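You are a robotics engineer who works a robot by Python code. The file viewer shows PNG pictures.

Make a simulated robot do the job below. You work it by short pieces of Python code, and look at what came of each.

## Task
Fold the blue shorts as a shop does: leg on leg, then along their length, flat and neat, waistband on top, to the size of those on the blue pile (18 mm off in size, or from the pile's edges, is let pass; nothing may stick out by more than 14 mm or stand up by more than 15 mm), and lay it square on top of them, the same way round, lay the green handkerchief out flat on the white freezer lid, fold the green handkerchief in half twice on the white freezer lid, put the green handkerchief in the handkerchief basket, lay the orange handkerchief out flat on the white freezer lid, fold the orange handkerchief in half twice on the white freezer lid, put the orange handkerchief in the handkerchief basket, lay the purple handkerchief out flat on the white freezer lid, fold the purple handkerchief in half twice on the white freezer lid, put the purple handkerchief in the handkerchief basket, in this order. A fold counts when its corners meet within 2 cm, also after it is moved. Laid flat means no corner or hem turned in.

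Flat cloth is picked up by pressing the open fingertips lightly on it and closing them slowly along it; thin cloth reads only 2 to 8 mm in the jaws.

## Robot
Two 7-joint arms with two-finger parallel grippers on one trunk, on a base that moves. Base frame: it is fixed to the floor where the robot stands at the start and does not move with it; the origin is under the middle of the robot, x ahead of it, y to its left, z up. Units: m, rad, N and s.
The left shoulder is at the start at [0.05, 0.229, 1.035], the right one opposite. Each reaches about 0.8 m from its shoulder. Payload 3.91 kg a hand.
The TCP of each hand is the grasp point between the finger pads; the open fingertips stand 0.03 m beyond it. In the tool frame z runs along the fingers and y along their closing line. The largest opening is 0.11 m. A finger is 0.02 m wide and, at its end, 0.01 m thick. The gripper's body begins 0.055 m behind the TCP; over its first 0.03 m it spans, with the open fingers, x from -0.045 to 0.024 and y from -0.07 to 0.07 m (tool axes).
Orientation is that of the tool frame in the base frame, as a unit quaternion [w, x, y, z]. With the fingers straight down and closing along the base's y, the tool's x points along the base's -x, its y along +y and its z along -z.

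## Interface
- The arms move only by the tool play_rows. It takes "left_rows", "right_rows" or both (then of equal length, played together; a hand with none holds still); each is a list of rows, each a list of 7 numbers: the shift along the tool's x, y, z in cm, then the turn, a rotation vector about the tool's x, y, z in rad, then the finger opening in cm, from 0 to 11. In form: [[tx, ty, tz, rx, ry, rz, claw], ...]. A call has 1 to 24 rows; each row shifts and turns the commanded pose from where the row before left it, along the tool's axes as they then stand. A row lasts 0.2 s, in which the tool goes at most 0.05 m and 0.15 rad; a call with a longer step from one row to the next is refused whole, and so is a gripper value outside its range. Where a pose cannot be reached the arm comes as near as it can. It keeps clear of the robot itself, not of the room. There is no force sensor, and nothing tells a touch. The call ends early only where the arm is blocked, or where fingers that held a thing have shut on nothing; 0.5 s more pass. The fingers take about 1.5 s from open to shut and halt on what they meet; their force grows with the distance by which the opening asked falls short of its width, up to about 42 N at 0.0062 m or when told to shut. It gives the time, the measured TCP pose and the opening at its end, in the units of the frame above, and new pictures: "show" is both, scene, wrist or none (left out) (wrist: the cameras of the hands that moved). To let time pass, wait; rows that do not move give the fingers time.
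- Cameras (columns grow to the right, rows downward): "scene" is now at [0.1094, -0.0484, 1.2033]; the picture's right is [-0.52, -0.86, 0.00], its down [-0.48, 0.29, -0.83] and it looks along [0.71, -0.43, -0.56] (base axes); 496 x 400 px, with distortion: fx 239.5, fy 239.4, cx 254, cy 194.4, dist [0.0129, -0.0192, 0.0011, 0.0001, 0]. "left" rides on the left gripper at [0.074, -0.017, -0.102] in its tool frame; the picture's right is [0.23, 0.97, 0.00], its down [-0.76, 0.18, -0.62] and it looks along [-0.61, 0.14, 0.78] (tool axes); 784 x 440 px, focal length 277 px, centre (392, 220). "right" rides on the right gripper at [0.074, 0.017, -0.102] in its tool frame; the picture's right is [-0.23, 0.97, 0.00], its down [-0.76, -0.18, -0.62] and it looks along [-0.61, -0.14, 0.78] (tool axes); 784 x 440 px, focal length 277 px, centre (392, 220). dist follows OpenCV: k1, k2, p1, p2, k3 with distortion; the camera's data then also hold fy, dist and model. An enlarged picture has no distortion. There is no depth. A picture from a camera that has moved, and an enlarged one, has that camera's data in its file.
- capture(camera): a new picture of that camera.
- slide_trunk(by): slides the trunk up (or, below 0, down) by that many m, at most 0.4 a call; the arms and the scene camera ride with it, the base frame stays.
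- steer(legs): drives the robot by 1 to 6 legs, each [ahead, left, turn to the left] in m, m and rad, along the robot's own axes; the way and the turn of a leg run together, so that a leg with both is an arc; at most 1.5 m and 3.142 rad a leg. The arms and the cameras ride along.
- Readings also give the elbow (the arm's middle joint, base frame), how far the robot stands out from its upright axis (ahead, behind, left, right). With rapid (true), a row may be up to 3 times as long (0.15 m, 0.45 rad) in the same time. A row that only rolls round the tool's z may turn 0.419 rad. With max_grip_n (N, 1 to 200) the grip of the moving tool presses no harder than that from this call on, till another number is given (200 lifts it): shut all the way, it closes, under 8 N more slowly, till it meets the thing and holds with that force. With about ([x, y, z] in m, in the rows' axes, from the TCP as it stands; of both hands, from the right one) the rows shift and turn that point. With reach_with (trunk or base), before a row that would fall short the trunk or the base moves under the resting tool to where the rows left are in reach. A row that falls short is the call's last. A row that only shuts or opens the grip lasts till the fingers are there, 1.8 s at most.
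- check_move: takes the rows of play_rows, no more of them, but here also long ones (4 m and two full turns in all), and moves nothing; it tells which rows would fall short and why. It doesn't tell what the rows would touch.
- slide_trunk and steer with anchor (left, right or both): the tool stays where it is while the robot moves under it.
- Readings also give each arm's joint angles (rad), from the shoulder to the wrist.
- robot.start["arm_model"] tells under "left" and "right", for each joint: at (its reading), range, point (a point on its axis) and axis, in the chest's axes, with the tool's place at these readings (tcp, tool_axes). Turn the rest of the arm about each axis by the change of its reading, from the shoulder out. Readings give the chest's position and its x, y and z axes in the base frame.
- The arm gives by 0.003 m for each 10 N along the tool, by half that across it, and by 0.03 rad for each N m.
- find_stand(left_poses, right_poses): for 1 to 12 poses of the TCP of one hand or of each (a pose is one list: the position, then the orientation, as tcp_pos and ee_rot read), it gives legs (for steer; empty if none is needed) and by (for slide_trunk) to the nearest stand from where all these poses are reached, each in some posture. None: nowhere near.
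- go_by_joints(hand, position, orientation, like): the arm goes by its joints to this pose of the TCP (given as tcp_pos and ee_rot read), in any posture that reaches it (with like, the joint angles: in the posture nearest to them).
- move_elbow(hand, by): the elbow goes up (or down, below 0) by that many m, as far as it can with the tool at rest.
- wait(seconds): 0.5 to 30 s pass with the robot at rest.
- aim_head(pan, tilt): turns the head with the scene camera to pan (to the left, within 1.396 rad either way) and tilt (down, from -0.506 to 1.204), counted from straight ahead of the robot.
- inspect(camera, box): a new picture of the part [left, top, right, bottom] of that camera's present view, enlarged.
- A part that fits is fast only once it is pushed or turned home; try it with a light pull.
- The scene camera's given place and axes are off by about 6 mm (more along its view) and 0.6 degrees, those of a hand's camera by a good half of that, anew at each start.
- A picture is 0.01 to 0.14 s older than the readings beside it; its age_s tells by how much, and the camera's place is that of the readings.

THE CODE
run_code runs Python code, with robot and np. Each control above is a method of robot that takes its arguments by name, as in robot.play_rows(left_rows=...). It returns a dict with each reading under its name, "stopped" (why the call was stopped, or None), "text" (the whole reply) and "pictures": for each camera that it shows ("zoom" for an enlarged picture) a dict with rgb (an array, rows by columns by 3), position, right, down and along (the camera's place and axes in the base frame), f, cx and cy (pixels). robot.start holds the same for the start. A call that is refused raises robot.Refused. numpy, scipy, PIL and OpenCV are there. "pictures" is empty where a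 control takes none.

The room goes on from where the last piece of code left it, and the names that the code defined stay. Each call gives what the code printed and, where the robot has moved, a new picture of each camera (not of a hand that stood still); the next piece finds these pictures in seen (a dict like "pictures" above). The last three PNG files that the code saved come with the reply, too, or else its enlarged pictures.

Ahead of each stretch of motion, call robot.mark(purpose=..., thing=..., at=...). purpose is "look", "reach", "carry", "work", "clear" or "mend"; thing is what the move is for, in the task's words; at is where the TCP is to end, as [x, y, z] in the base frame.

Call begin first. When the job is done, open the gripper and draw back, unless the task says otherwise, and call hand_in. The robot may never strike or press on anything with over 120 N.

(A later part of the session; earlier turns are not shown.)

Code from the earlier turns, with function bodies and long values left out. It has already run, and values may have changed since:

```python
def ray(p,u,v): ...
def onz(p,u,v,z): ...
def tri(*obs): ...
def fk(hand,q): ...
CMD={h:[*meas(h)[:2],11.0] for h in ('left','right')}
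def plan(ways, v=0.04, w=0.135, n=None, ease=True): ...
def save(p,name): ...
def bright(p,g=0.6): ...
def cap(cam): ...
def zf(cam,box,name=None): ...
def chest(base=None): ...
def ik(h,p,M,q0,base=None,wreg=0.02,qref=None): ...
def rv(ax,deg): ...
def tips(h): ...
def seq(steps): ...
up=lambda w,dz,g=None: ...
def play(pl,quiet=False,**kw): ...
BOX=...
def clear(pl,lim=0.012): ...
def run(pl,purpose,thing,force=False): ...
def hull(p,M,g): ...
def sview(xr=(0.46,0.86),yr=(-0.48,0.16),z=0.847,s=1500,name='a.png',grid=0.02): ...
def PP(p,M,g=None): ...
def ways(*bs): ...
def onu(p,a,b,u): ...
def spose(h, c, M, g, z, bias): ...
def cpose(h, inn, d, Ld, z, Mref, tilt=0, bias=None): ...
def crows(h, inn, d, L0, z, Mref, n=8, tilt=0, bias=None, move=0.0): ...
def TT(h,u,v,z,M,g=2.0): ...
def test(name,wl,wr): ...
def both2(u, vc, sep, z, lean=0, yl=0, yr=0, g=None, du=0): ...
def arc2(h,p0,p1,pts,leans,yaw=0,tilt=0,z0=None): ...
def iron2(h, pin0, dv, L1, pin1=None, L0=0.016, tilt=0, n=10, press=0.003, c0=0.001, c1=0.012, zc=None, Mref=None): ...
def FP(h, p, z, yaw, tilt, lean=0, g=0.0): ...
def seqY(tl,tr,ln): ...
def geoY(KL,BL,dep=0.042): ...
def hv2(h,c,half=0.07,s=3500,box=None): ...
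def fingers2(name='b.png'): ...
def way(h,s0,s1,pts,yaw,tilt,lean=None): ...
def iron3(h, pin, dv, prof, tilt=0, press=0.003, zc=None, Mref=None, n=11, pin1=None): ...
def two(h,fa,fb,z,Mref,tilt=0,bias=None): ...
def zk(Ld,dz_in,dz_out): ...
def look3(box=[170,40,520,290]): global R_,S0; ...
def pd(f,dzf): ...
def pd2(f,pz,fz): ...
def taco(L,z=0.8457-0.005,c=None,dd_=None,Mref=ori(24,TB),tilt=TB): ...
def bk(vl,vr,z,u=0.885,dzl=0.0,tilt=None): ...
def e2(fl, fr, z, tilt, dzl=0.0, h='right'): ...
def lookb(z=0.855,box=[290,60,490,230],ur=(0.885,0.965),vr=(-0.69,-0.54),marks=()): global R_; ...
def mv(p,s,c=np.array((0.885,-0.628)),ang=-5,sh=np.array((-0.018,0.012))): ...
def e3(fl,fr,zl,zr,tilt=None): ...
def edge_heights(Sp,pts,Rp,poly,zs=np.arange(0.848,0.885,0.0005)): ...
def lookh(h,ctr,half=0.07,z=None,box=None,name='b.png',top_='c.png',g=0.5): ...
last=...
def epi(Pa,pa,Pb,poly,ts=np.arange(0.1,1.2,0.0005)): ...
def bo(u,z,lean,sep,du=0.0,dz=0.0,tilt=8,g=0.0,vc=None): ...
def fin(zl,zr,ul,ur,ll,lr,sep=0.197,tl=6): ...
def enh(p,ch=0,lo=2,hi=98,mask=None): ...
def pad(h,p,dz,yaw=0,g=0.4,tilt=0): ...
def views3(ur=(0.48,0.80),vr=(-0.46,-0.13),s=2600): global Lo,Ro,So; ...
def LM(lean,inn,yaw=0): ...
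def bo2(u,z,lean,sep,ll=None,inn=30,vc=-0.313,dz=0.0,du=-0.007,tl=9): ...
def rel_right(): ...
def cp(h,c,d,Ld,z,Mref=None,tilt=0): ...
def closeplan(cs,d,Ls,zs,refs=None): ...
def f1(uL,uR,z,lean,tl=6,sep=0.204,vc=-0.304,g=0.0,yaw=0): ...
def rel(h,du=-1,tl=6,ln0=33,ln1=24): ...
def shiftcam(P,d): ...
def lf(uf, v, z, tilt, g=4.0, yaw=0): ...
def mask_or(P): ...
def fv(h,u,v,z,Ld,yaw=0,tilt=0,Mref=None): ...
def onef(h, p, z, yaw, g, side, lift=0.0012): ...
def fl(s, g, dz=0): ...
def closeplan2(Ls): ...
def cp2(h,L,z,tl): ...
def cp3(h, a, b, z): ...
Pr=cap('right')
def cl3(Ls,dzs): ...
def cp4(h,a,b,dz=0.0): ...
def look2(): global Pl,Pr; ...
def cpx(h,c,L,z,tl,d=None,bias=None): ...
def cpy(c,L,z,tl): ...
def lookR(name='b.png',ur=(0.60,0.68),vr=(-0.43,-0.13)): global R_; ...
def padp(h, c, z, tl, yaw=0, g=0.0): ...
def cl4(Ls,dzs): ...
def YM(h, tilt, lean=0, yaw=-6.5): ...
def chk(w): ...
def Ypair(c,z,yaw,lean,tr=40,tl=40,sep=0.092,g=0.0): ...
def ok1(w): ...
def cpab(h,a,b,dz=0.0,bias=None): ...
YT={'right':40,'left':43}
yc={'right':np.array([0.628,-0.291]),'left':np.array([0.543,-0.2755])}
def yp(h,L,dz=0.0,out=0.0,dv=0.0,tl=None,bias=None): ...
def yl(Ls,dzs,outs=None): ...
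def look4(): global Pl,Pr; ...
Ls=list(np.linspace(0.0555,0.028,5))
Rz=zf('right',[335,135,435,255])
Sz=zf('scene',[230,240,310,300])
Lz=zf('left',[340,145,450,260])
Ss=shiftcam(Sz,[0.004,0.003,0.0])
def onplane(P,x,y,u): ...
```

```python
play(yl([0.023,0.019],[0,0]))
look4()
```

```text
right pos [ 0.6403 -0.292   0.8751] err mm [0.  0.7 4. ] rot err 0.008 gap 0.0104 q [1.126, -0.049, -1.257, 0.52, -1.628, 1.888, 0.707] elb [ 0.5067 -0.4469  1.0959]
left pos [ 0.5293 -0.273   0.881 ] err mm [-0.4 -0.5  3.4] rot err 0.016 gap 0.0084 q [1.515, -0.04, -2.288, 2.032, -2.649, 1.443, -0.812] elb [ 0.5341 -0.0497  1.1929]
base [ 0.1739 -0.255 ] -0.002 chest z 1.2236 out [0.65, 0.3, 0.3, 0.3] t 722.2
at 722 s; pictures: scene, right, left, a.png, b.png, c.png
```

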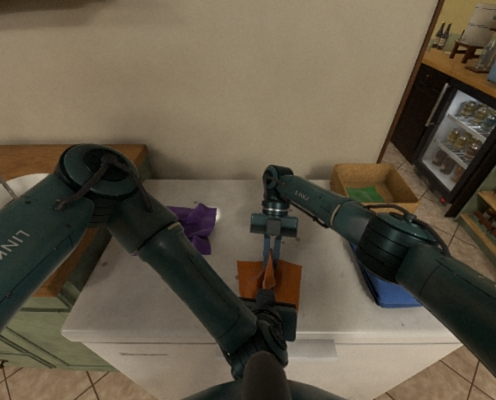

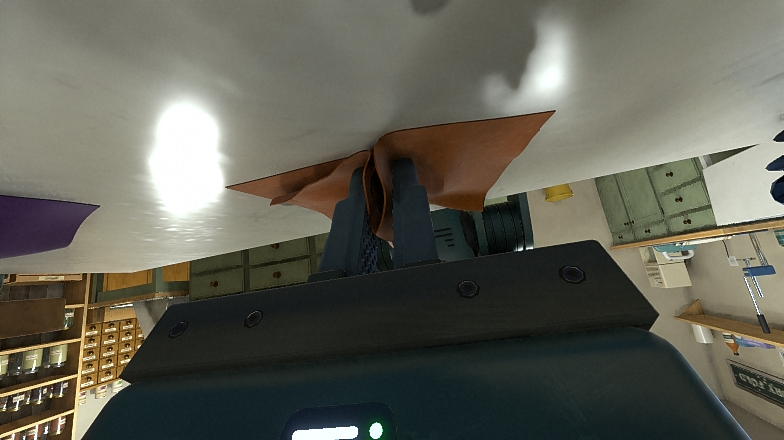

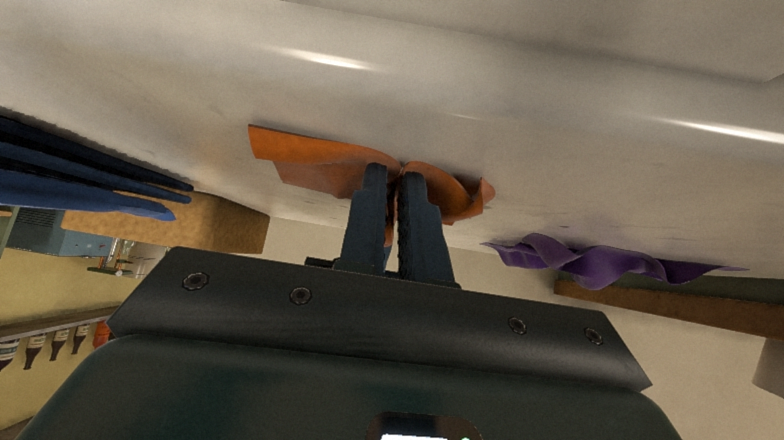

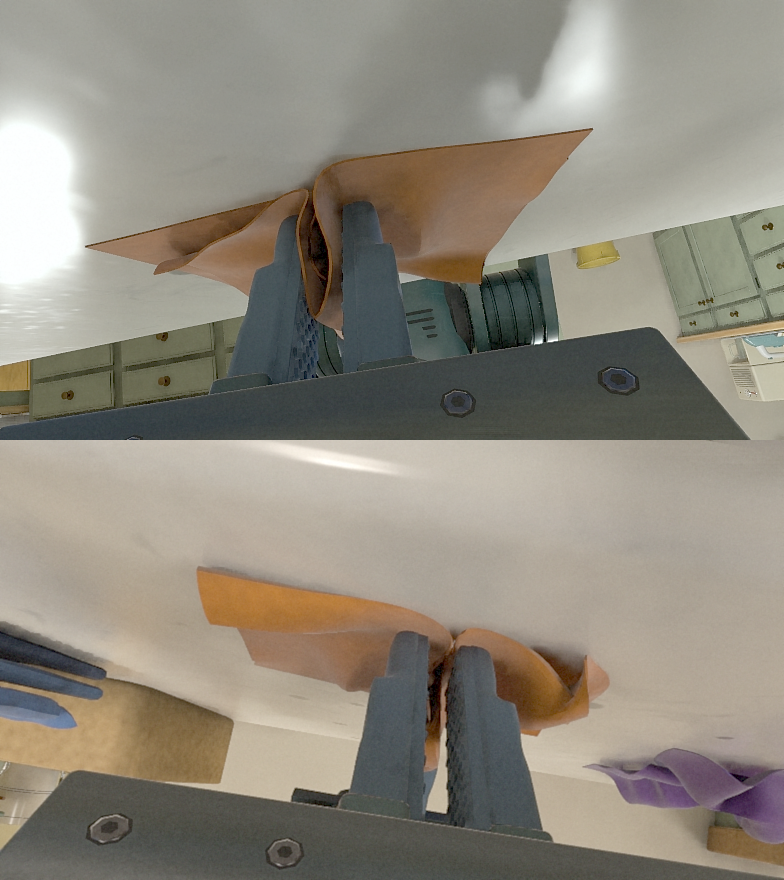

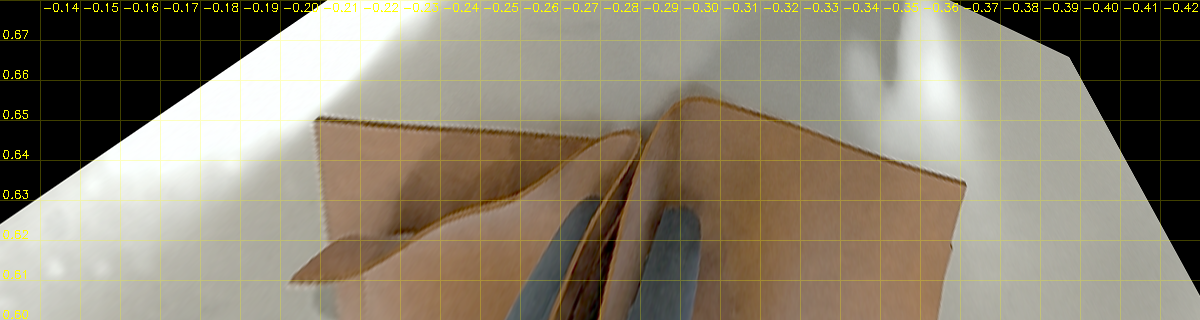

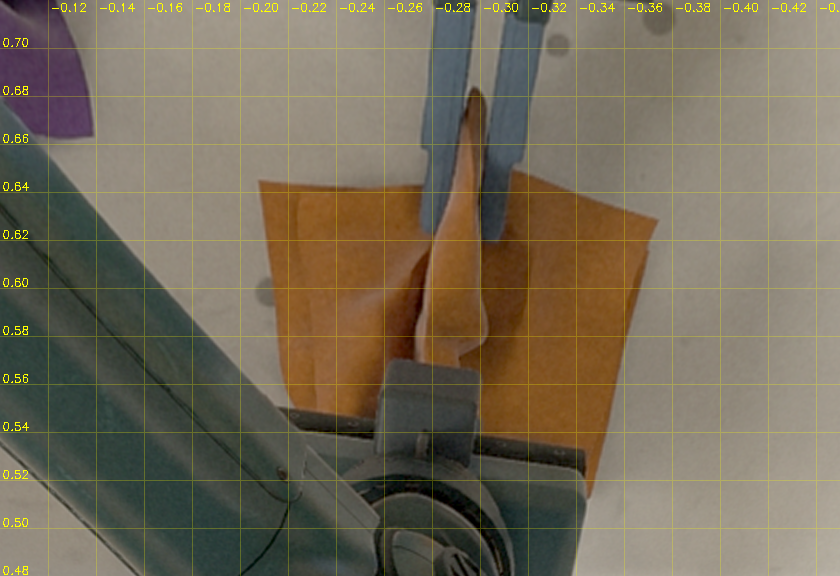

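```python
r=play(yl([0.019,0.019,0.014,0.01,0.01],[0.004,0.0062,0.0062,0.0062,0.0062]))
if not r: play(yl([0.01,0.01],[0.0062]*2))
look4()
for h in yc: print(h,tips(h))
```

```text
STOPPED stopped in row 2 (left hand): the held thing left the tool; the commanded pose is now the measured one clock: 723.2
left_tcp_pos: [0.4102, -0.4318, 0.8837]
left_ee_rot: [0.357, 0.222, 0.904, -0.085]
left_finger_gap: 0.0072
left_joint angles: [1.527, -0.035, -2.278, 2.04, -2.627, 1.438, -0.824]
left_elbow: [0.4891, -0.222, 1.1971]
right_tcp_pos: [0.5084, -0.4874, 0.8777]
right_ee_rot: [-0.081, 0.914, -0.22, -0.332]
right_finger_gap: 0.0099
right_joint angles: [1.126, -0.033, -1.253, 0.555, -1.625, 1.892, 0.73]
right_elbow: [0.329, -0.593, 1.0961]
left joints allow a turn about the tool's z of: [2.618, -4.189]
right joints allow a turn about the tool's z of: [2.269, -3.665]
trunk travel left (down, up): [-0.444, 0.059]
robot x, y, heading: [0.0801, -0.2981, -0.338]
stands out: [0.65, 0.3, 0.3, 0.3]
chest position: [0.0829, -0.2945, 1.2234]
chest axes: [[0.943, -0.3329, 0.0], [0.3329, 0.943, 0.0], [0.0, 0.0, 1.0]]
head pan, tilt: [-0.002, 0.719]
stopped in row 2 (left hand): the held thing left the tool; the commanded pose is now the measured one
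right pos [ 0.6406 -0.2926  0.8777] err mm [0.3 0.1 0.4] rot err 0.004 gap 0.0032 q [1.126, -0.035, -1.253, 0.552, -1.625, 1.894, 0.728] elb [ 0.5061 -0.4514  1.0961]
left pos [ 0.5296 -0.2724  0.8841] err mm [-0.1  0.2  0.3] rot err 0.006 gap 0.0023 q [1.527, -0.035, -2.278, 2.04, -2.627, 1.438, -0.824] elb [ 0.5349 -0.0483  1.1971]
base [ 0.1739 -0.255 ] -0.002 chest z 1.2235 out [0.65, 0.3, 0.3, 0.3] t 724.0
right (array([ 0.6224, -0.2833,  0.8547]), array([ 0.6206, -0.2964,  0.8547]))
left (array([ 0.549 , -0.2814,  0.8622]), array([ 0.5508, -0.2692,  0.8622]))
at 724 s; pictures: scene, right, left, a.png, b.png, c.png
```

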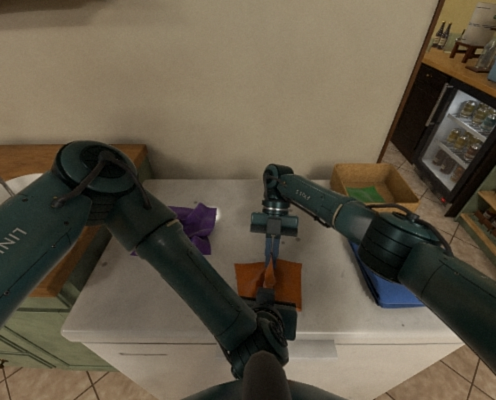

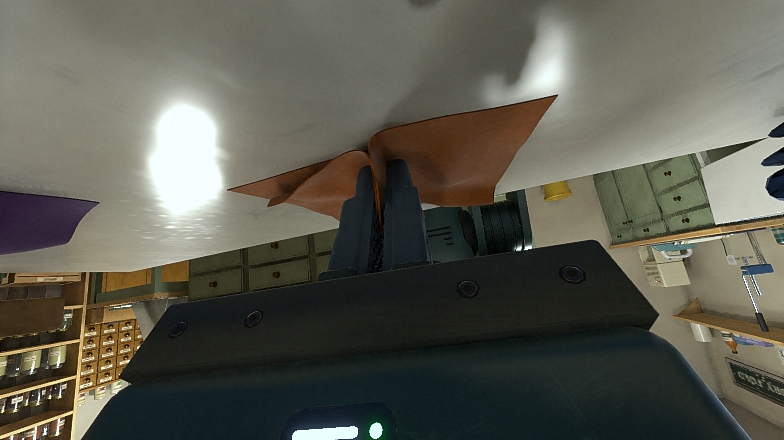

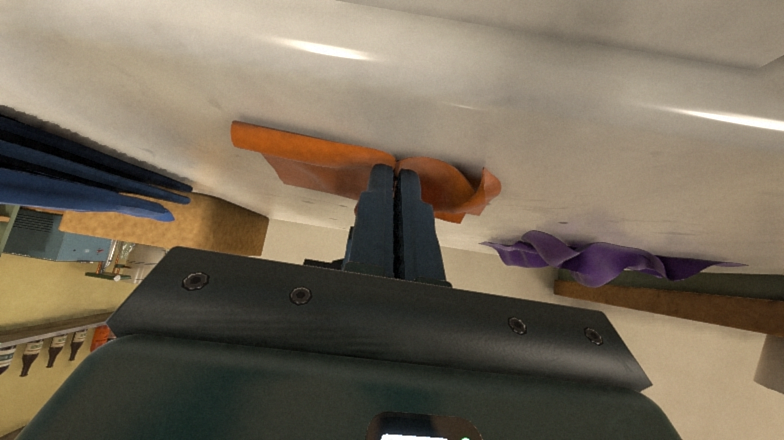

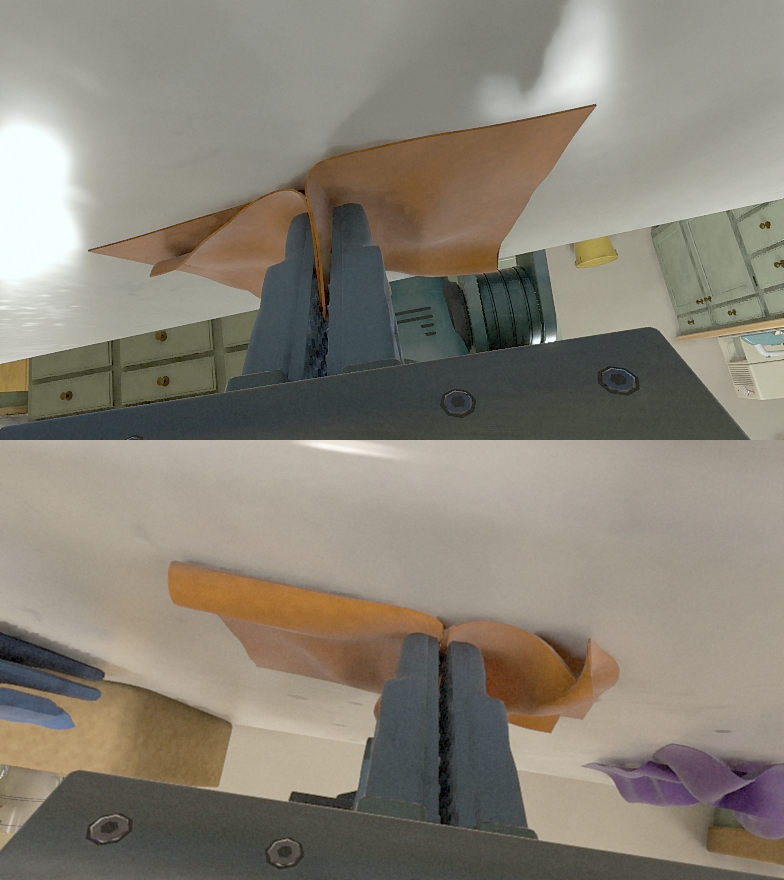

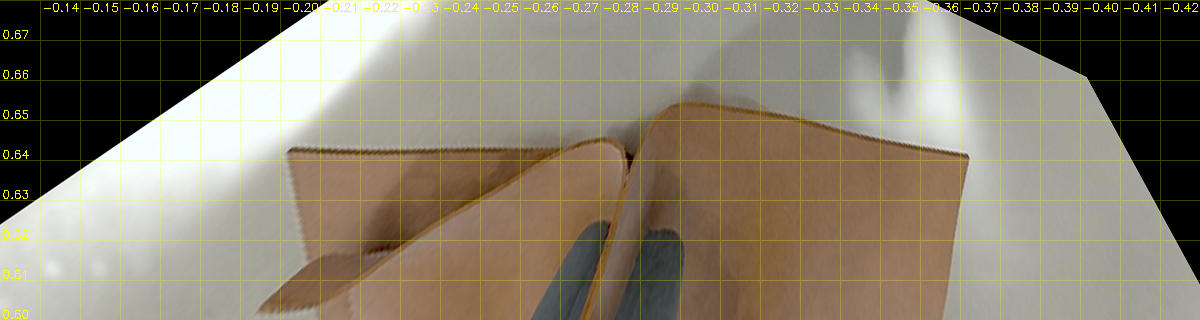

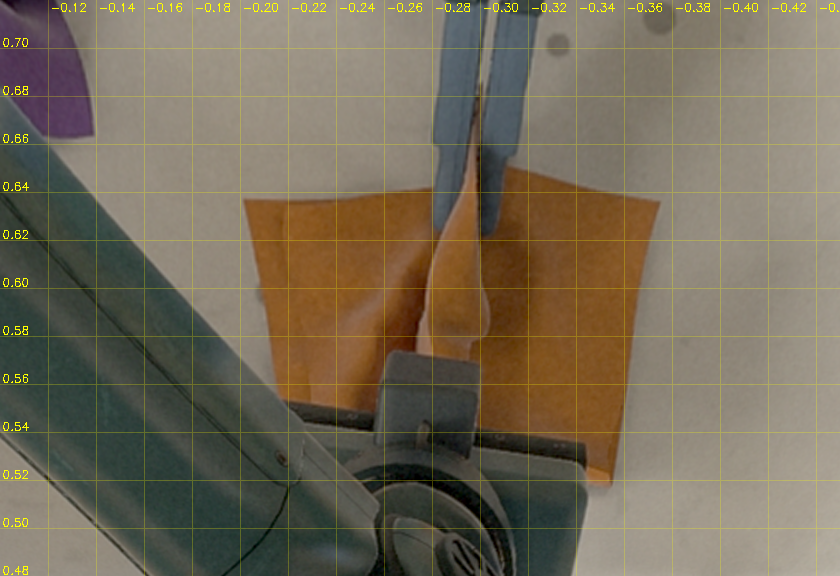

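```python
pl=plan({h:[up(CMD[h],0.103,0.0)] for h in ('left','right')},v=0.012)
run(pl,'work','orange handkerchief (second fold)')
Pr=cap('right');Pl=cap('left');S=cap('scene')
Rz=zf('right',[250,0,520,260]);Lz=zf('left',[260,0,530,260]);Sz=zf('scene',[225,215,315,300])
save(bright(Rz,0.5),'a.png');save(bright(Lz,0.5),'b.png');save(bright(Sz,0.6),'c.png')
```

```text
ok 9 {'hands': 0.086}
left pos [ 0.5291 -0.2718  0.9866] err mm [-0.6  0.7 -0.2] rot err 0.002 gap 0.0023 q [1.749, 0.049, -2.061, 2.222, -2.386, 1.494, -0.918] elb [ 0.5332 -0.0256  1.2688]
right pos [ 0.6403 -0.2927  0.98  ] err mm [ 0.1 -0.  -0.3] rot err 0.005 gap 0.0032 q [1.363, 0.119, -1.506, 0.862, -1.201, 1.901, 0.946] elb [ 0.5286 -0.4973  1.1611]
base [ 0.1739 -0.255 ] -0.002 chest z 1.2234 out [0.64, 0.3, 0.3, 0.31] t 726.2
at 727 s; pictures: scene, right, left, a.png, b.png, c.png
```

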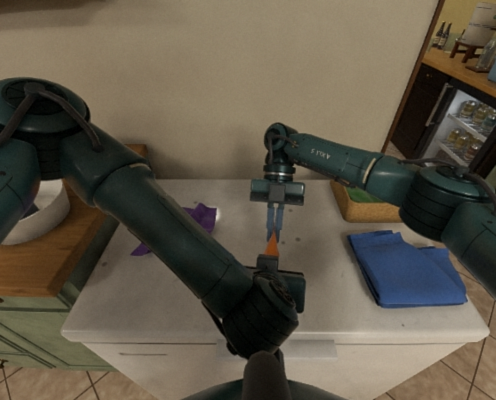

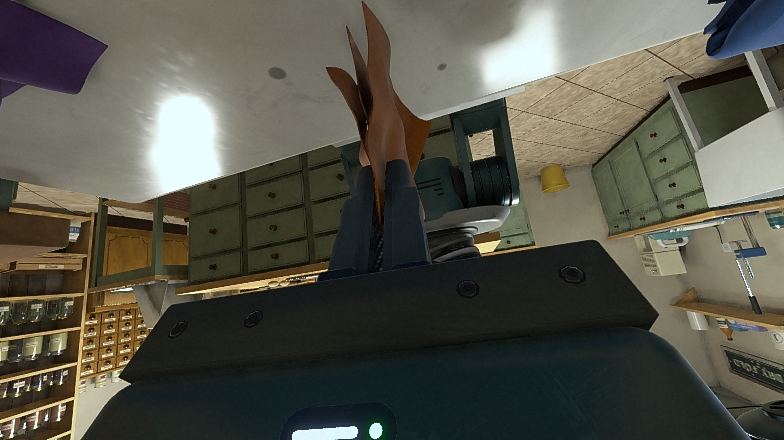

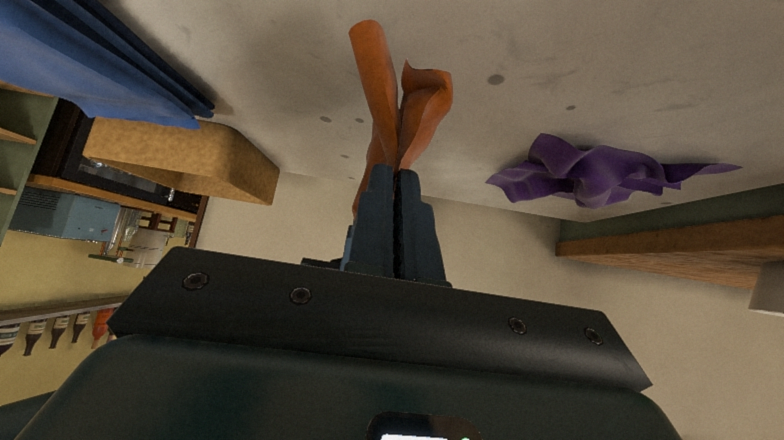

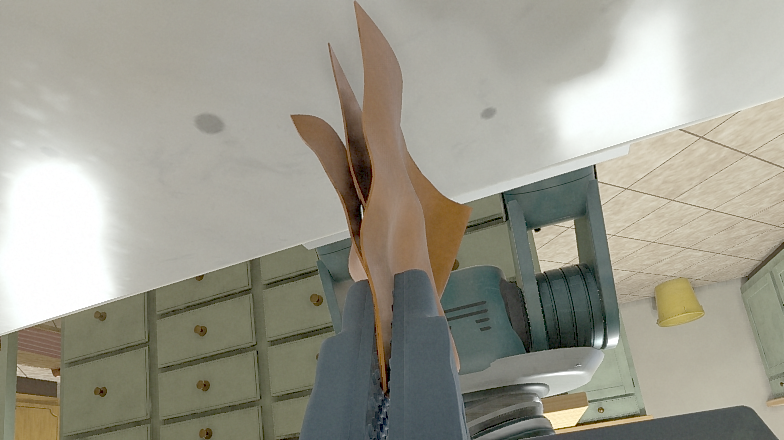

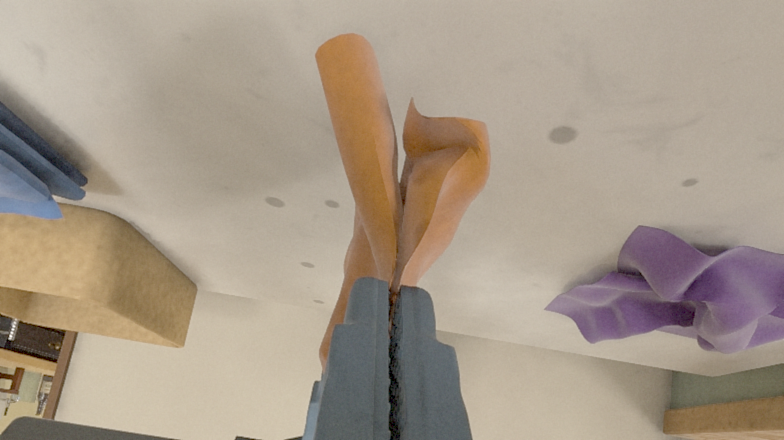

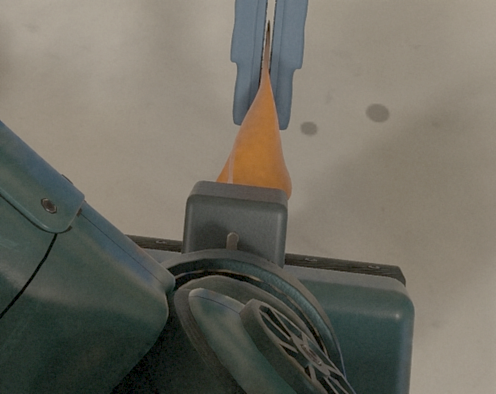

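```python
OFFL=np.array([0,0.004,0.009])
def grab():
    global G0,Gc,Gy
    tp_={h:CMD[h][0]+0.03*CMD[h][1][:,2]-(OFFL if h=='left' else 0) for h in CMD}
    Gc=(tp_['left']+tp_['right'])/2;d=tp_['right']-tp_['left'];Gy=np.degrees(np.arctan2(d[1],d[0]))
    Rz_=rv([0,0,1],-Gy);G0={h:(Rz_@(tp_[h]-Gc),Rz_@CMD[h][1]) for h in CMD}
def GP(c,z,yaw,lean,g=0.0,ret=0.0):
    Rr=rv([0,0,1],yaw)@rv([1,0,0],-lean);o={}
    for h in G0:
        M=Rr@G0[h][1];o[h]=PP(np.array([c[0],c[1],z])+Rr@G0[h][0]+(OFFL if h=='left' else 0)-ret*M[:,2],M,g)
    return o
grab();print(Gc,Gy,{h:G0[h][0] for h in G0})
YF=-70;nF=np.array([-np.sin(np.radians(YF)),np.cos(np.radians(YF))]);cF=np.array([0.615,-0.262])
lay=[GP(cF-nF*0.082,0.945,YF,6),GP(cF-nF*0.066,0.925,YF,14),GP(cF-nF*0.044,0.90,YF,22),GP(cF-nF*0.02,0.877,YF,28),GP(cF,0.864,YF,31)]
w=ways(GP((0.57,-0.287),0.958,-35,0),GP(cF-nF*0.085,0.957,YF,0),*lay)
print(ok1(w),clear(w))
```

```text
[ 0.5856 -0.2847  0.9566] -8.492360073694394 {'left': array([-0.036 ,  0.    , -0.0007]), 'right': array([0.036 , 0.    , 0.0007])}
['l:ok', 'r:ok'] {'hands': 0.087}
at 727 s; pictures: scene
```

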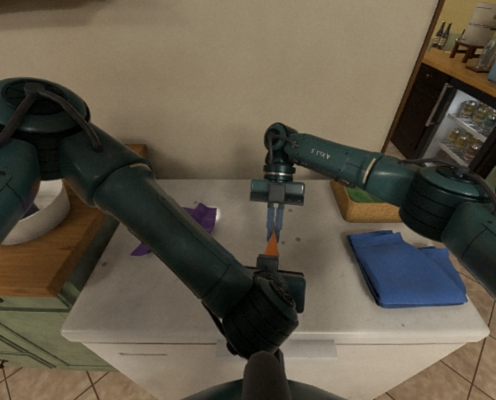

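```python
c0=cF-nF*0.085
wy=[GP(Gc[:2]+(c0-Gc[:2])*f,0.957,Gy+(YF-Gy)*f,0) for f in (0.25,0.5,0.75,1.0)]
pl=plan(ways(*wy),v=0.02,w=0.11)
run(pl,'work','orange handkerchief (second fold)')
Pr=cap('right');Pl=cap('left');S=cap('scene')
Rz=zf('right',[250,0,520,260]);Lz=zf('left',[260,0,530,260]);Sz=zf('scene',[215,230,325,320])
save(bright(Rz,0.5),'a.png');save(bright(Lz,0.5),'b.png');save(bright(Sz,0.6),'c.png')
```

```text
ok 10 {'hands': 0.086}
left pos [ 0.5149 -0.2335  0.9864] err mm [-0.8  0.6 -0.8] rot err 0.007 gap 0.0023 q [1.854, 0.609, -2.279, 2.33, -2.597, 0.457, -2.011] elb [0.4832 0.1421 1.2851]
right pos [ 0.5539 -0.3427  0.9812] err mm [-0.3  0.2  0.5] rot err 0.005 gap 0.0032 q [1.192, 0.862, -1.419, 1.904, -1.246, 1.122, 2.084] elb [ 0.4264 -0.7027  1.147 ]
base [ 0.1739 -0.255 ] -0.002 chest z 1.2242 out [0.48, 0.3, 0.47, 0.52] t 730.4
at 731 s; pictures: scene, right, left, a.png, b.png, c.png
```

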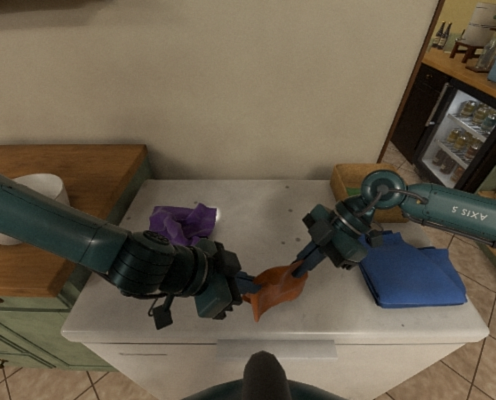

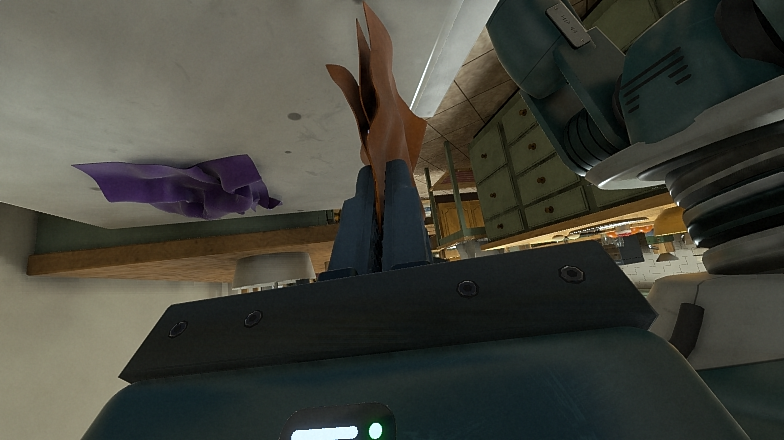

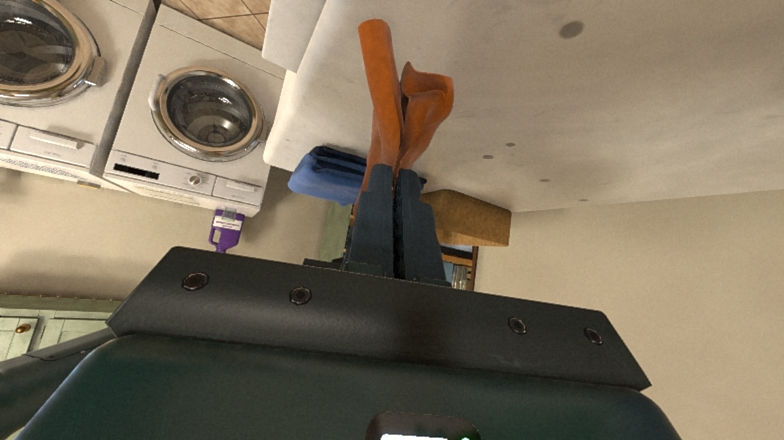

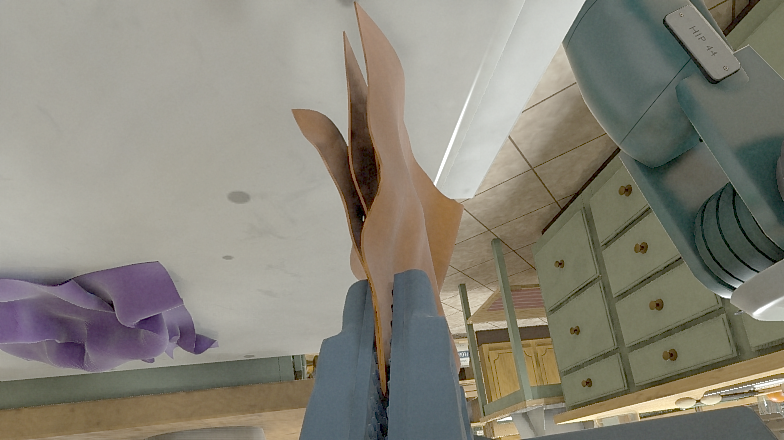

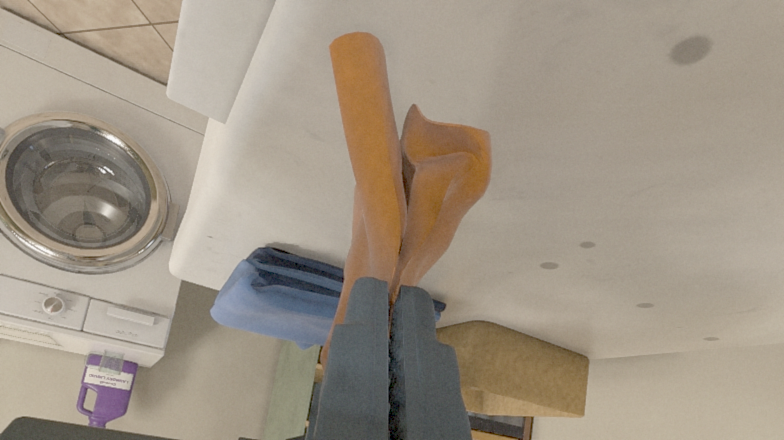

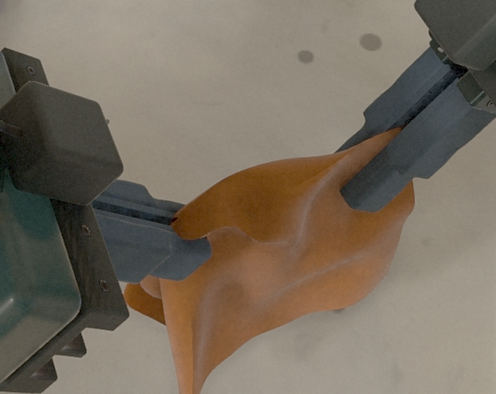

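```python
c0=cF-nF*0.085
lay=[GP(c0+nF*s,z,YF,ln) for s,z,ln in ((0.012,0.94,10),(0.034,0.923,18),(0.064,0.899,25),(0.09,0.878,29),(0.107,0.865,31))]
BOX['purple']=((0.668,-0.135,0.8),(0.85,0.07,0.88))
pl=plan(ways(*lay),v=0.014)
print(ok1(ways(*lay)),clear(pl,0.03))
```

```text
['l:ok', 'r:ok'] {'hands': 0.089, 'left-lid': 0.026, 'left-purple': -0.006, 'right-lid': 0.021}
at 731 s; pictures: scene
```

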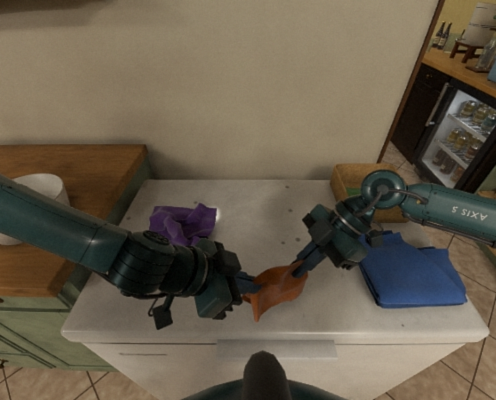

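```python
c0=cF-nF*0.085+np.array([0.0,-0.02])
lay=[GP(c0+nF*s,z,YF,ln) for s,z,ln in ((0.002,0.952,4),(0.012,0.94,10),(0.034,0.923,18),(0.064,0.899,25),(0.09,0.878,29),(0.107,0.865,31))]
pl=plan(ways(*lay),v=0.014)
print(ok1(ways(*lay)),clear(pl,0.03))
H=hull(*pl['left'][-1]);m=(H[:,0]>0.66)&(H[:,1]>-0.145)&(H[:,2]<0.89);print(H[m])
```

```text
['l:ok', 'r:ok'] {'hands': 0.089, 'left-lid': 0.026, 'left-purple': 0.0, 'right-lid': 0.021}
[[ 0.679  -0.1354  0.8743]]
at 731 s; pictures: scene
```

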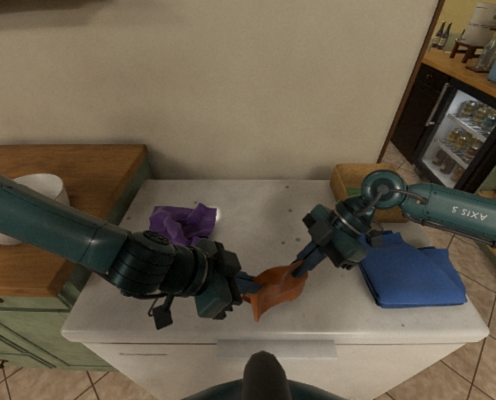

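```python
run(pl,'work','orange handkerchief (second fold)',force=True)
Pr=cap('right');Pl=cap('left');S=cap('scene')
Rz=zf('right',[230,20,620,280]);Lz=zf('left',[170,20,560,280]);Sz=zf('scene',[225,230,335,320])
save(bright(Rz,0.5),'a.png');save(bright(Lz,0.5),'b.png');sview((0.48,0.72),(-0.42,-0.16),s=3000,name='c.png');
```

```text
ok 12 {'hands': 0.089, 'left-purple': 0.0}
left pos [ 0.626  -0.2137  0.8919] err mm [-0.5  0.1 -0.4] rot err 0.005 gap 0.0023 q [1.705, 0.344, -2.56, 1.497, -2.745, -0.579, -1.517] elb [0.5213 0.0719 1.2458]
right pos [ 0.666  -0.3221  0.8851] err mm [-0.1  0.1 -0.1] rot err 0.004 gap 0.0032 q [1.189, 0.147, -1.517, 0.541, -1.031, 1.702, 1.749] elb [ 0.5116 -0.5068  1.109 ]
base [ 0.1739 -0.255 ] -0.002 chest z 1.2235 out [0.66, 0.3, 0.4, 0.32] t 734.5
at 735 s; pictures: scene, right, left, a.png, b.png, c.png
```

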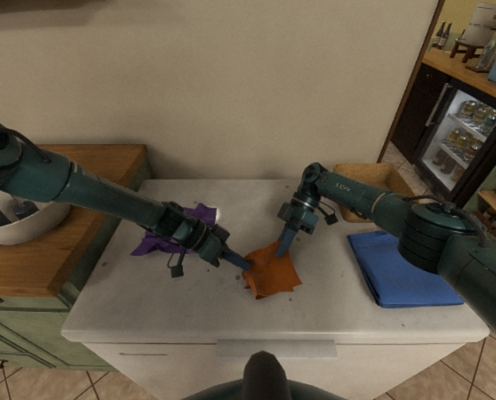

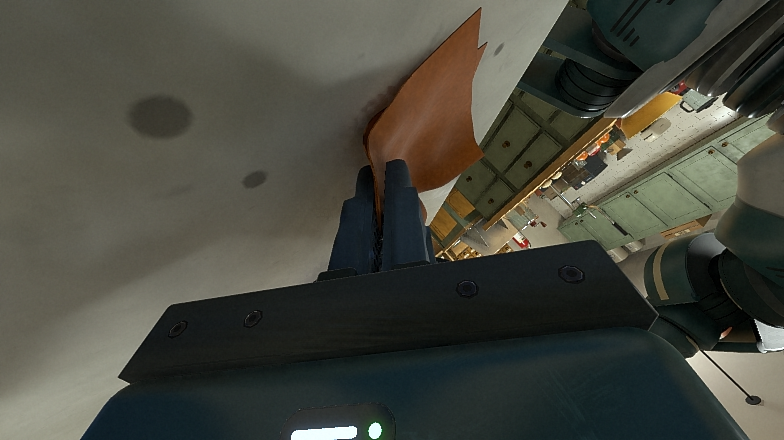

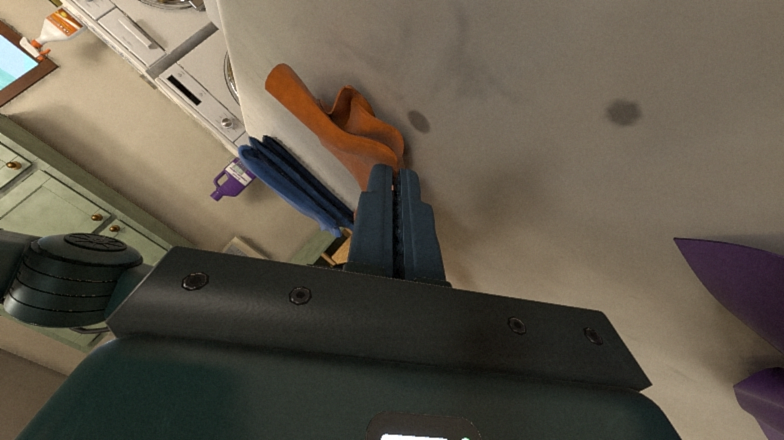

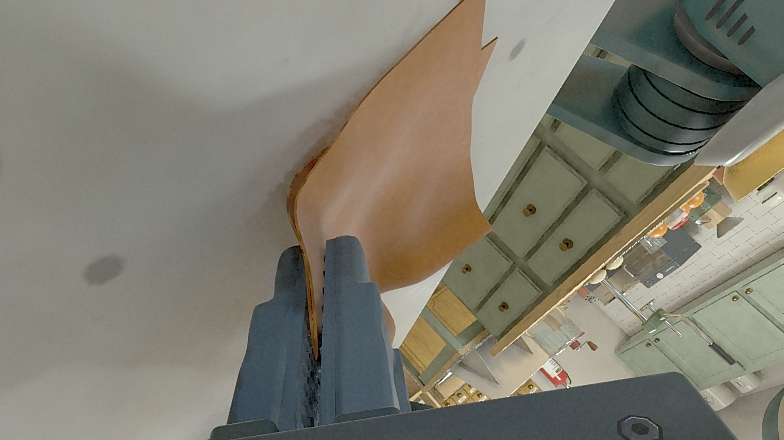

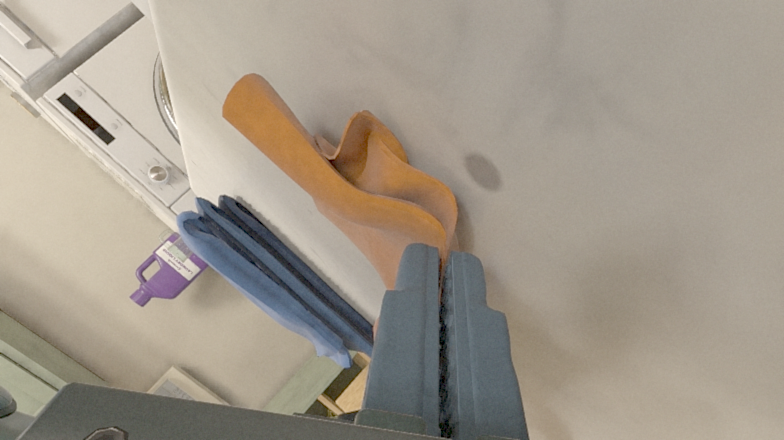

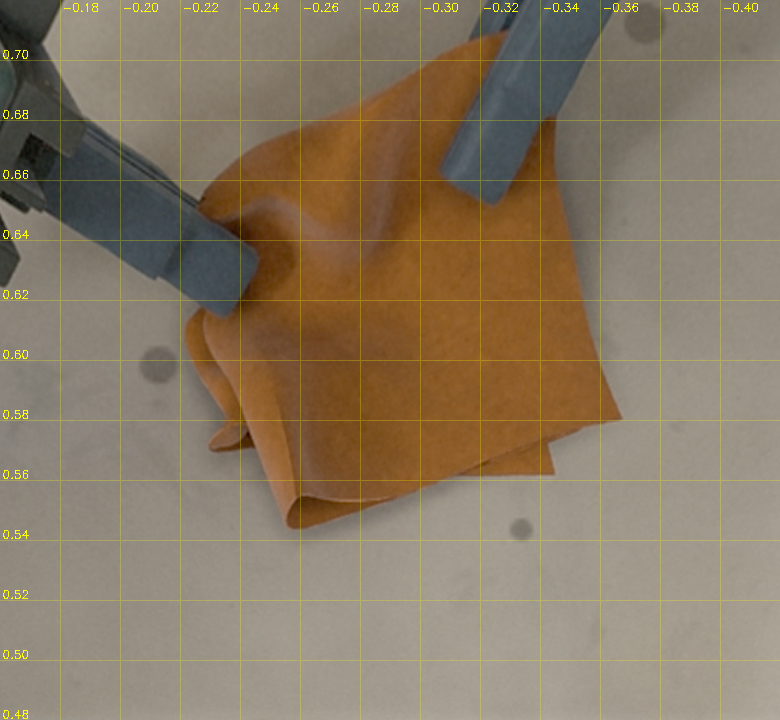

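```python
eF=np.array([np.cos(np.radians(YF)),np.sin(np.radians(YF)),0]);n3=np.array([*nF,0])
def outp(h,out,dz,fw,g,lean,tl=None):
    p,M,_=CMD[h];t=p+0.03*M[:,2];s=1 if h=='right' else -1
    return PP(t+s*eF*out+n3*fw+np.array([0,0,dz]),YM(h,YT[h] if tl is None else tl,lean,YF),g)
w={h:[outp(h,0.0,0.0,0.002,1.0,31),outp(h,0.012,0.003,0.005,1.4,31),outp(h,0.026,0.009,0.006,1.4,30),outp(h,0.042,0.024,0.002,1.4,26),outp(h,0.052,0.05,-0.02,1.0,15,32)] for h in ('left','right')}
pl=seq([({h:[w[h][0],w[h][0]] for h in w},dict(raw=True)),({h:w[h][1:] for h in w},dict(v=0.012))])
print(ok1(w),clear(pl,0.02))
run(pl,'clear','orange handkerchief',force=True)
Pr=cap('right');Pl=cap('left');S=cap('scene')
Rz=zf('right',[230,0,620,260]);Lz=zf('left',[170,0,560,260])
save(bright(Rz,0.5),'a.png');save(bright(Lz,0.5),'b.png');sview((0.50,0.74),(-0.42,-0.16),s=3000,name='c.png');
```

```text
['l:row 5 (row 5: joint 3, 5 at its end (1 is at the shoulder); short by 0', 'r:ok'] {'hands': 0.089, 'left-purple': -0.004}
left hand would fall short: row 7, 8, 9, 10 (row 7: joint 3, 5 at its end (1 is at the shoulder); short by 0.012 m and 0.07 rad; another posture of th 10 {'hands': 0.089, 'left-purple': -0.004}
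NOT RUN
at 735 s; pictures: scene, a.png, b.png, c.png
```

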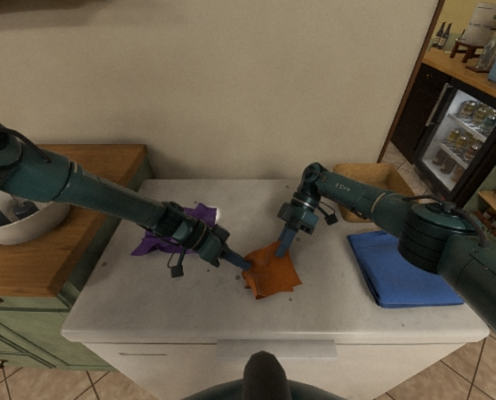

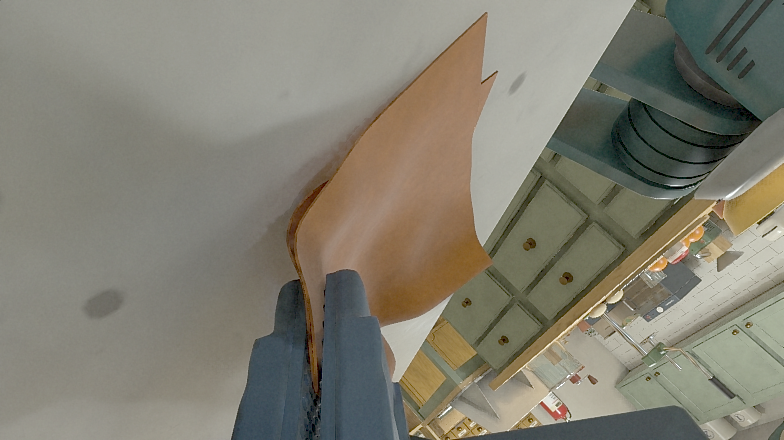

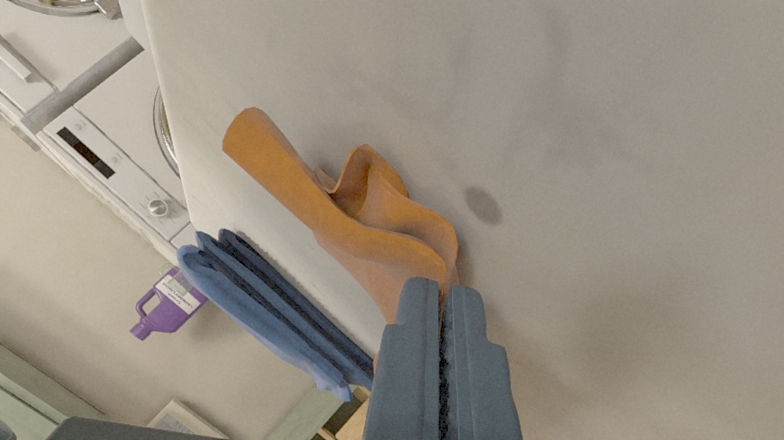

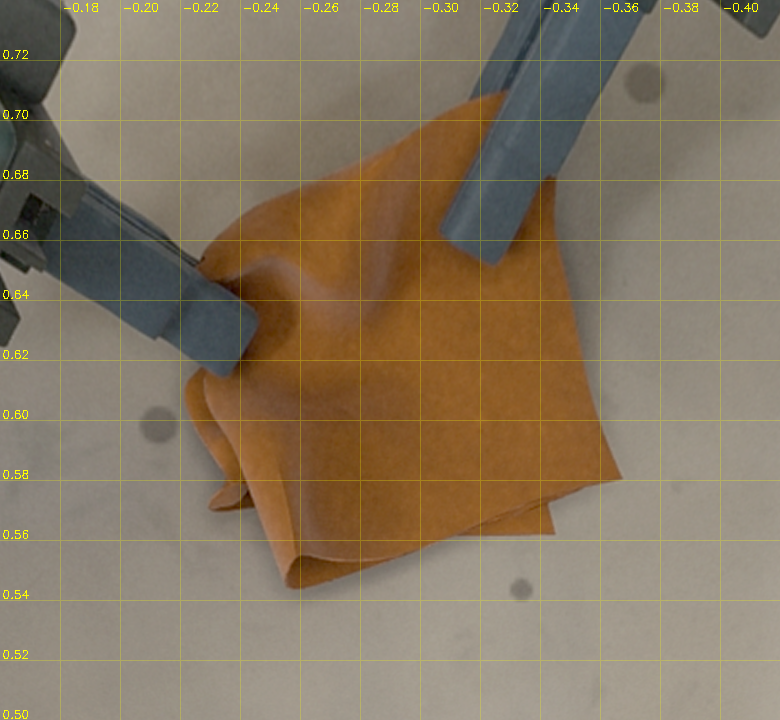

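```python
w={h:[outp(h,0.0,0.0,0.002,1.0,31),outp(h,0.012,0.004,0.005,1.4,31),outp(h,0.026,0.012,0.005,1.4,31),outp(h,0.042,0.028,-0.002,1.4,29),outp(h,0.048,0.05,-0.04,1.0,20,40),outp(h,0.045,0.05,-0.08,0.5,6,32)] for h in ('left','right')}
pl=seq([({h:[w[h][0],w[h][0]] for h in w},dict(raw=True)),({h:w[h][1:] for h in w},dict(v=0.013))])
print(ok1(w),clear(pl,0.02))
if run(pl,'clear','orange handkerchief',force=True):
    Pr=cap('right');Pl=cap('left');S=cap('scene')
    Rz=zf('right',[150,0,540,260]);Lz=zf('left',[250,0,640,260])
    save(bright(Rz,0.5),'a.png');save(bright(Lz,0.5),'b.png');sview((0.50,0.74),(-0.42,-0.16),s=3000,name='c.png');
```

```text
['l:row 5, 6 (row 5: joint 3, 5 at its end (1 is at the shoulder); short b', 'r:ok'] {'hands': 0.089, 'left-purple': -0.003}
left hand would fall short: row 7, 8, 9, 11, 12, 14 (row 7: joint 3, 5 at its end (1 is at the shoulder); short by 0.012 m and 0.035 rad; another post 14 {'hands': 0.089, 'left-purple': -0.003}
NOT RUN
at 735 s; pictures: scene
```

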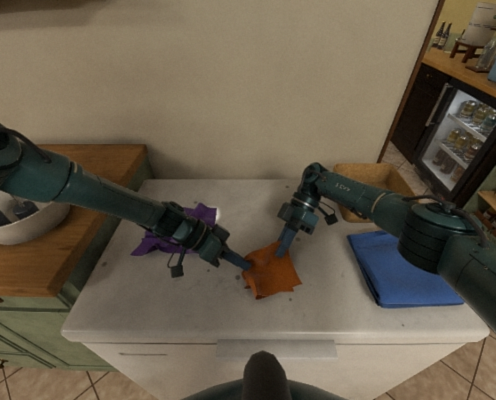

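```python
def fkF(h,q):
    c,C=chest();a,B,_,_=fk(h,q);return c+C@a,C@B
qL=np.array(last['left_joint angles'])
p0,M0=fkF('left',qL);print(p0-CMD['left'][0])
wl=[outp('left',0.0,0.0,0.002,1.0,31),outp('left',0.012,0.004,0.005,1.4,31),outp('left',0.026,0.012,0.005,1.4,31),outp('left',0.04,0.028,0.002,1.4,31)]
q=qL.copy()
for p,M,g in wl: q,e1,e2_,el=ik('left',p,M,q);print(np.round(q,2),round(e1,4),round(e2_,3))
for tl,yw_ in ((20,-60),(25,-70),(15,-45)):
    tg=PP((0.552,-0.235,0.905),YM('left',tl,0,yw_),0.5)
    q2,e1,e2_,el=ik('left',tg[0],tg[1],np.array([1.7,0.45,-2.2,2.1,-2.3,0.7,-2.0]))
    path=[(*fkF('left',q+(q2-q)*f),1.4-0.9*f) for f in np.linspace(0.2,1,5)]
    print(tl,yw_,np.round(q2,2),round(e1,4),[np.round(p+0.03*M[:,2],3) for p,M,g in path]);print(ok1({'left':wl+path}),clear({'left':path},0.03))
```

```text
[ 0.0001 -0.0005  0.    ]
[ 1.69  0.35 -2.55  1.48 -2.77 -0.6  -1.5 ] 0.0 0.0
[ 1.71  0.39 -2.55  1.5  -2.81 -0.61 -1.49] 0.0 0.0
[ 1.73  0.44 -2.55  1.54 -2.84 -0.61 -1.48] 0.0003 0.005
[ 1.77  0.5  -2.55  1.62 -2.84 -0.59 -1.5 ] 0.003 0.035
20 -60 [ 1.81  0.38 -2.22  2.08 -1.95  0.71 -2.33] 0.0 [array([ 0.63 , -0.237,  0.911]), array([ 0.634, -0.257,  0.915]), array([ 0.623, -0.262,  0.912]), array([ 0.595, -0.255,  0.907]), array([ 0.552, -0.235,  0.905])]
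['l:ok'] {'hands': 0.077}
25 -70 [ 1.86  0.4  -2.33  2.09 -1.98  0.5  -2.49] 0.0 [array([ 0.624, -0.232,  0.912]), array([ 0.626, -0.25 ,  0.917]), array([ 0.615, -0.256,  0.915]), array([ 0.59 , -0.251,  0.91 ]), array([ 0.552, -0.235,  0.905])]
['l:ok'] {'hands': 0.085}
15 -45 [ 1.78  0.33 -2.15  2.05 -1.9   0.88 -2.09] 0.0 [array([ 0.636, -0.241,  0.91 ]), array([ 0.644, -0.263,  0.913]), array([ 0.632, -0.268,  0.909]), array([ 0.6  , -0.258,  0.904]), array([ 0.552, -0.235,  0.905])]
['l:ok'] {'hands': 0.065}
at 735 s; pictures: scene
```

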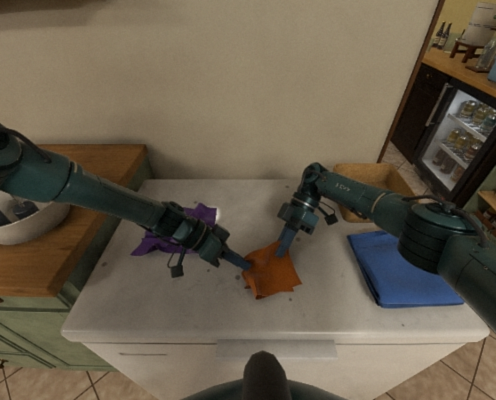

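```python
tg=PP((0.552,-0.225,0.905),YM('left',20,0,-60),0.0)
q2,e1,e2_,el=ik('left',tg[0],tg[1],np.array([1.7,0.45,-2.2,2.1,-2.3,0.7,-2.0]))
path=[up((*fkF('left',q+(q2-q)*f),1.4-1.4*f),dz) for f,dz in zip(np.linspace(0.2,1,5),(0.008,0.012,0.012,0.008,0))]
wr=[outp('right',0.0,0.0,0.002,1.0,31),outp('right',0.012,0.004,0.005,1.4,31),outp('right',0.026,0.012,0.005,1.4,31),outp('right',0.042,0.026,0.002,1.4,30),
    outp('right',0.05,0.045,-0.01,1.1,26,38),outp('right',0.055,0.05,-0.03,0.8,20,34),outp('right',0.058,0.05,-0.055,0.5,13,30),outp('right',0.056,0.045,-0.08,0.2,6,25),outp('right',0.052,0.036,-0.10,0.0,0,20)]
w={'left':wl+path,'right':wr}
pl=seq([({h:[w[h][0],w[h][0]] for h in w},dict(raw=True)),({h:w[h][1:] for h in w},dict(v=0.015))])
print(ok1(w),clear(pl,0.02))
if run(pl,'clear','orange handkerchief',force=True):
    Pr=cap('right');Pl=cap('left');S=cap('scene')
    Rz=zf('right',[150,0,540,260]);Lz=zf('left',[250,0,640,260])
    save(bright(Rz,0.5),'a.png');save(bright(Lz,0.5),'b.png');sview((0.50,0.74),(-0.42,-0.16),s=3000,name='c.png');
```

```text
['l:ok', 'r:ok'] {'hands': 0.089, 'left-purple': -0.003}
ok 17 {'hands': 0.089, 'left-purple': -0.003}
right pos [ 0.5753 -0.4011  0.9302] err mm [-0.3 -0.3  0.4] rot err 0.008 gap 0.0 q [1.283, 0.878, -1.587, 1.887, -1.529, 1.187, 2.173] elb [ 0.4287 -0.7061  1.1632]
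left pos [ 0.5466 -0.2156  0.9332] err mm [-0.2  0.5  0. ] rot err 0.008 gap 0.0 q [1.981, 0.271, -2.426, 2.1, -1.962, 0.489, -2.204] elb [0.5098 0.0477 1.3301]
base [ 0.1738 -0.2551] -0.002 chest z 1.224 out [0.47, 0.3, 0.37, 0.52] t 738.3
at 738 s; pictures: scene, right, left, a.png, b.png, c.png
```

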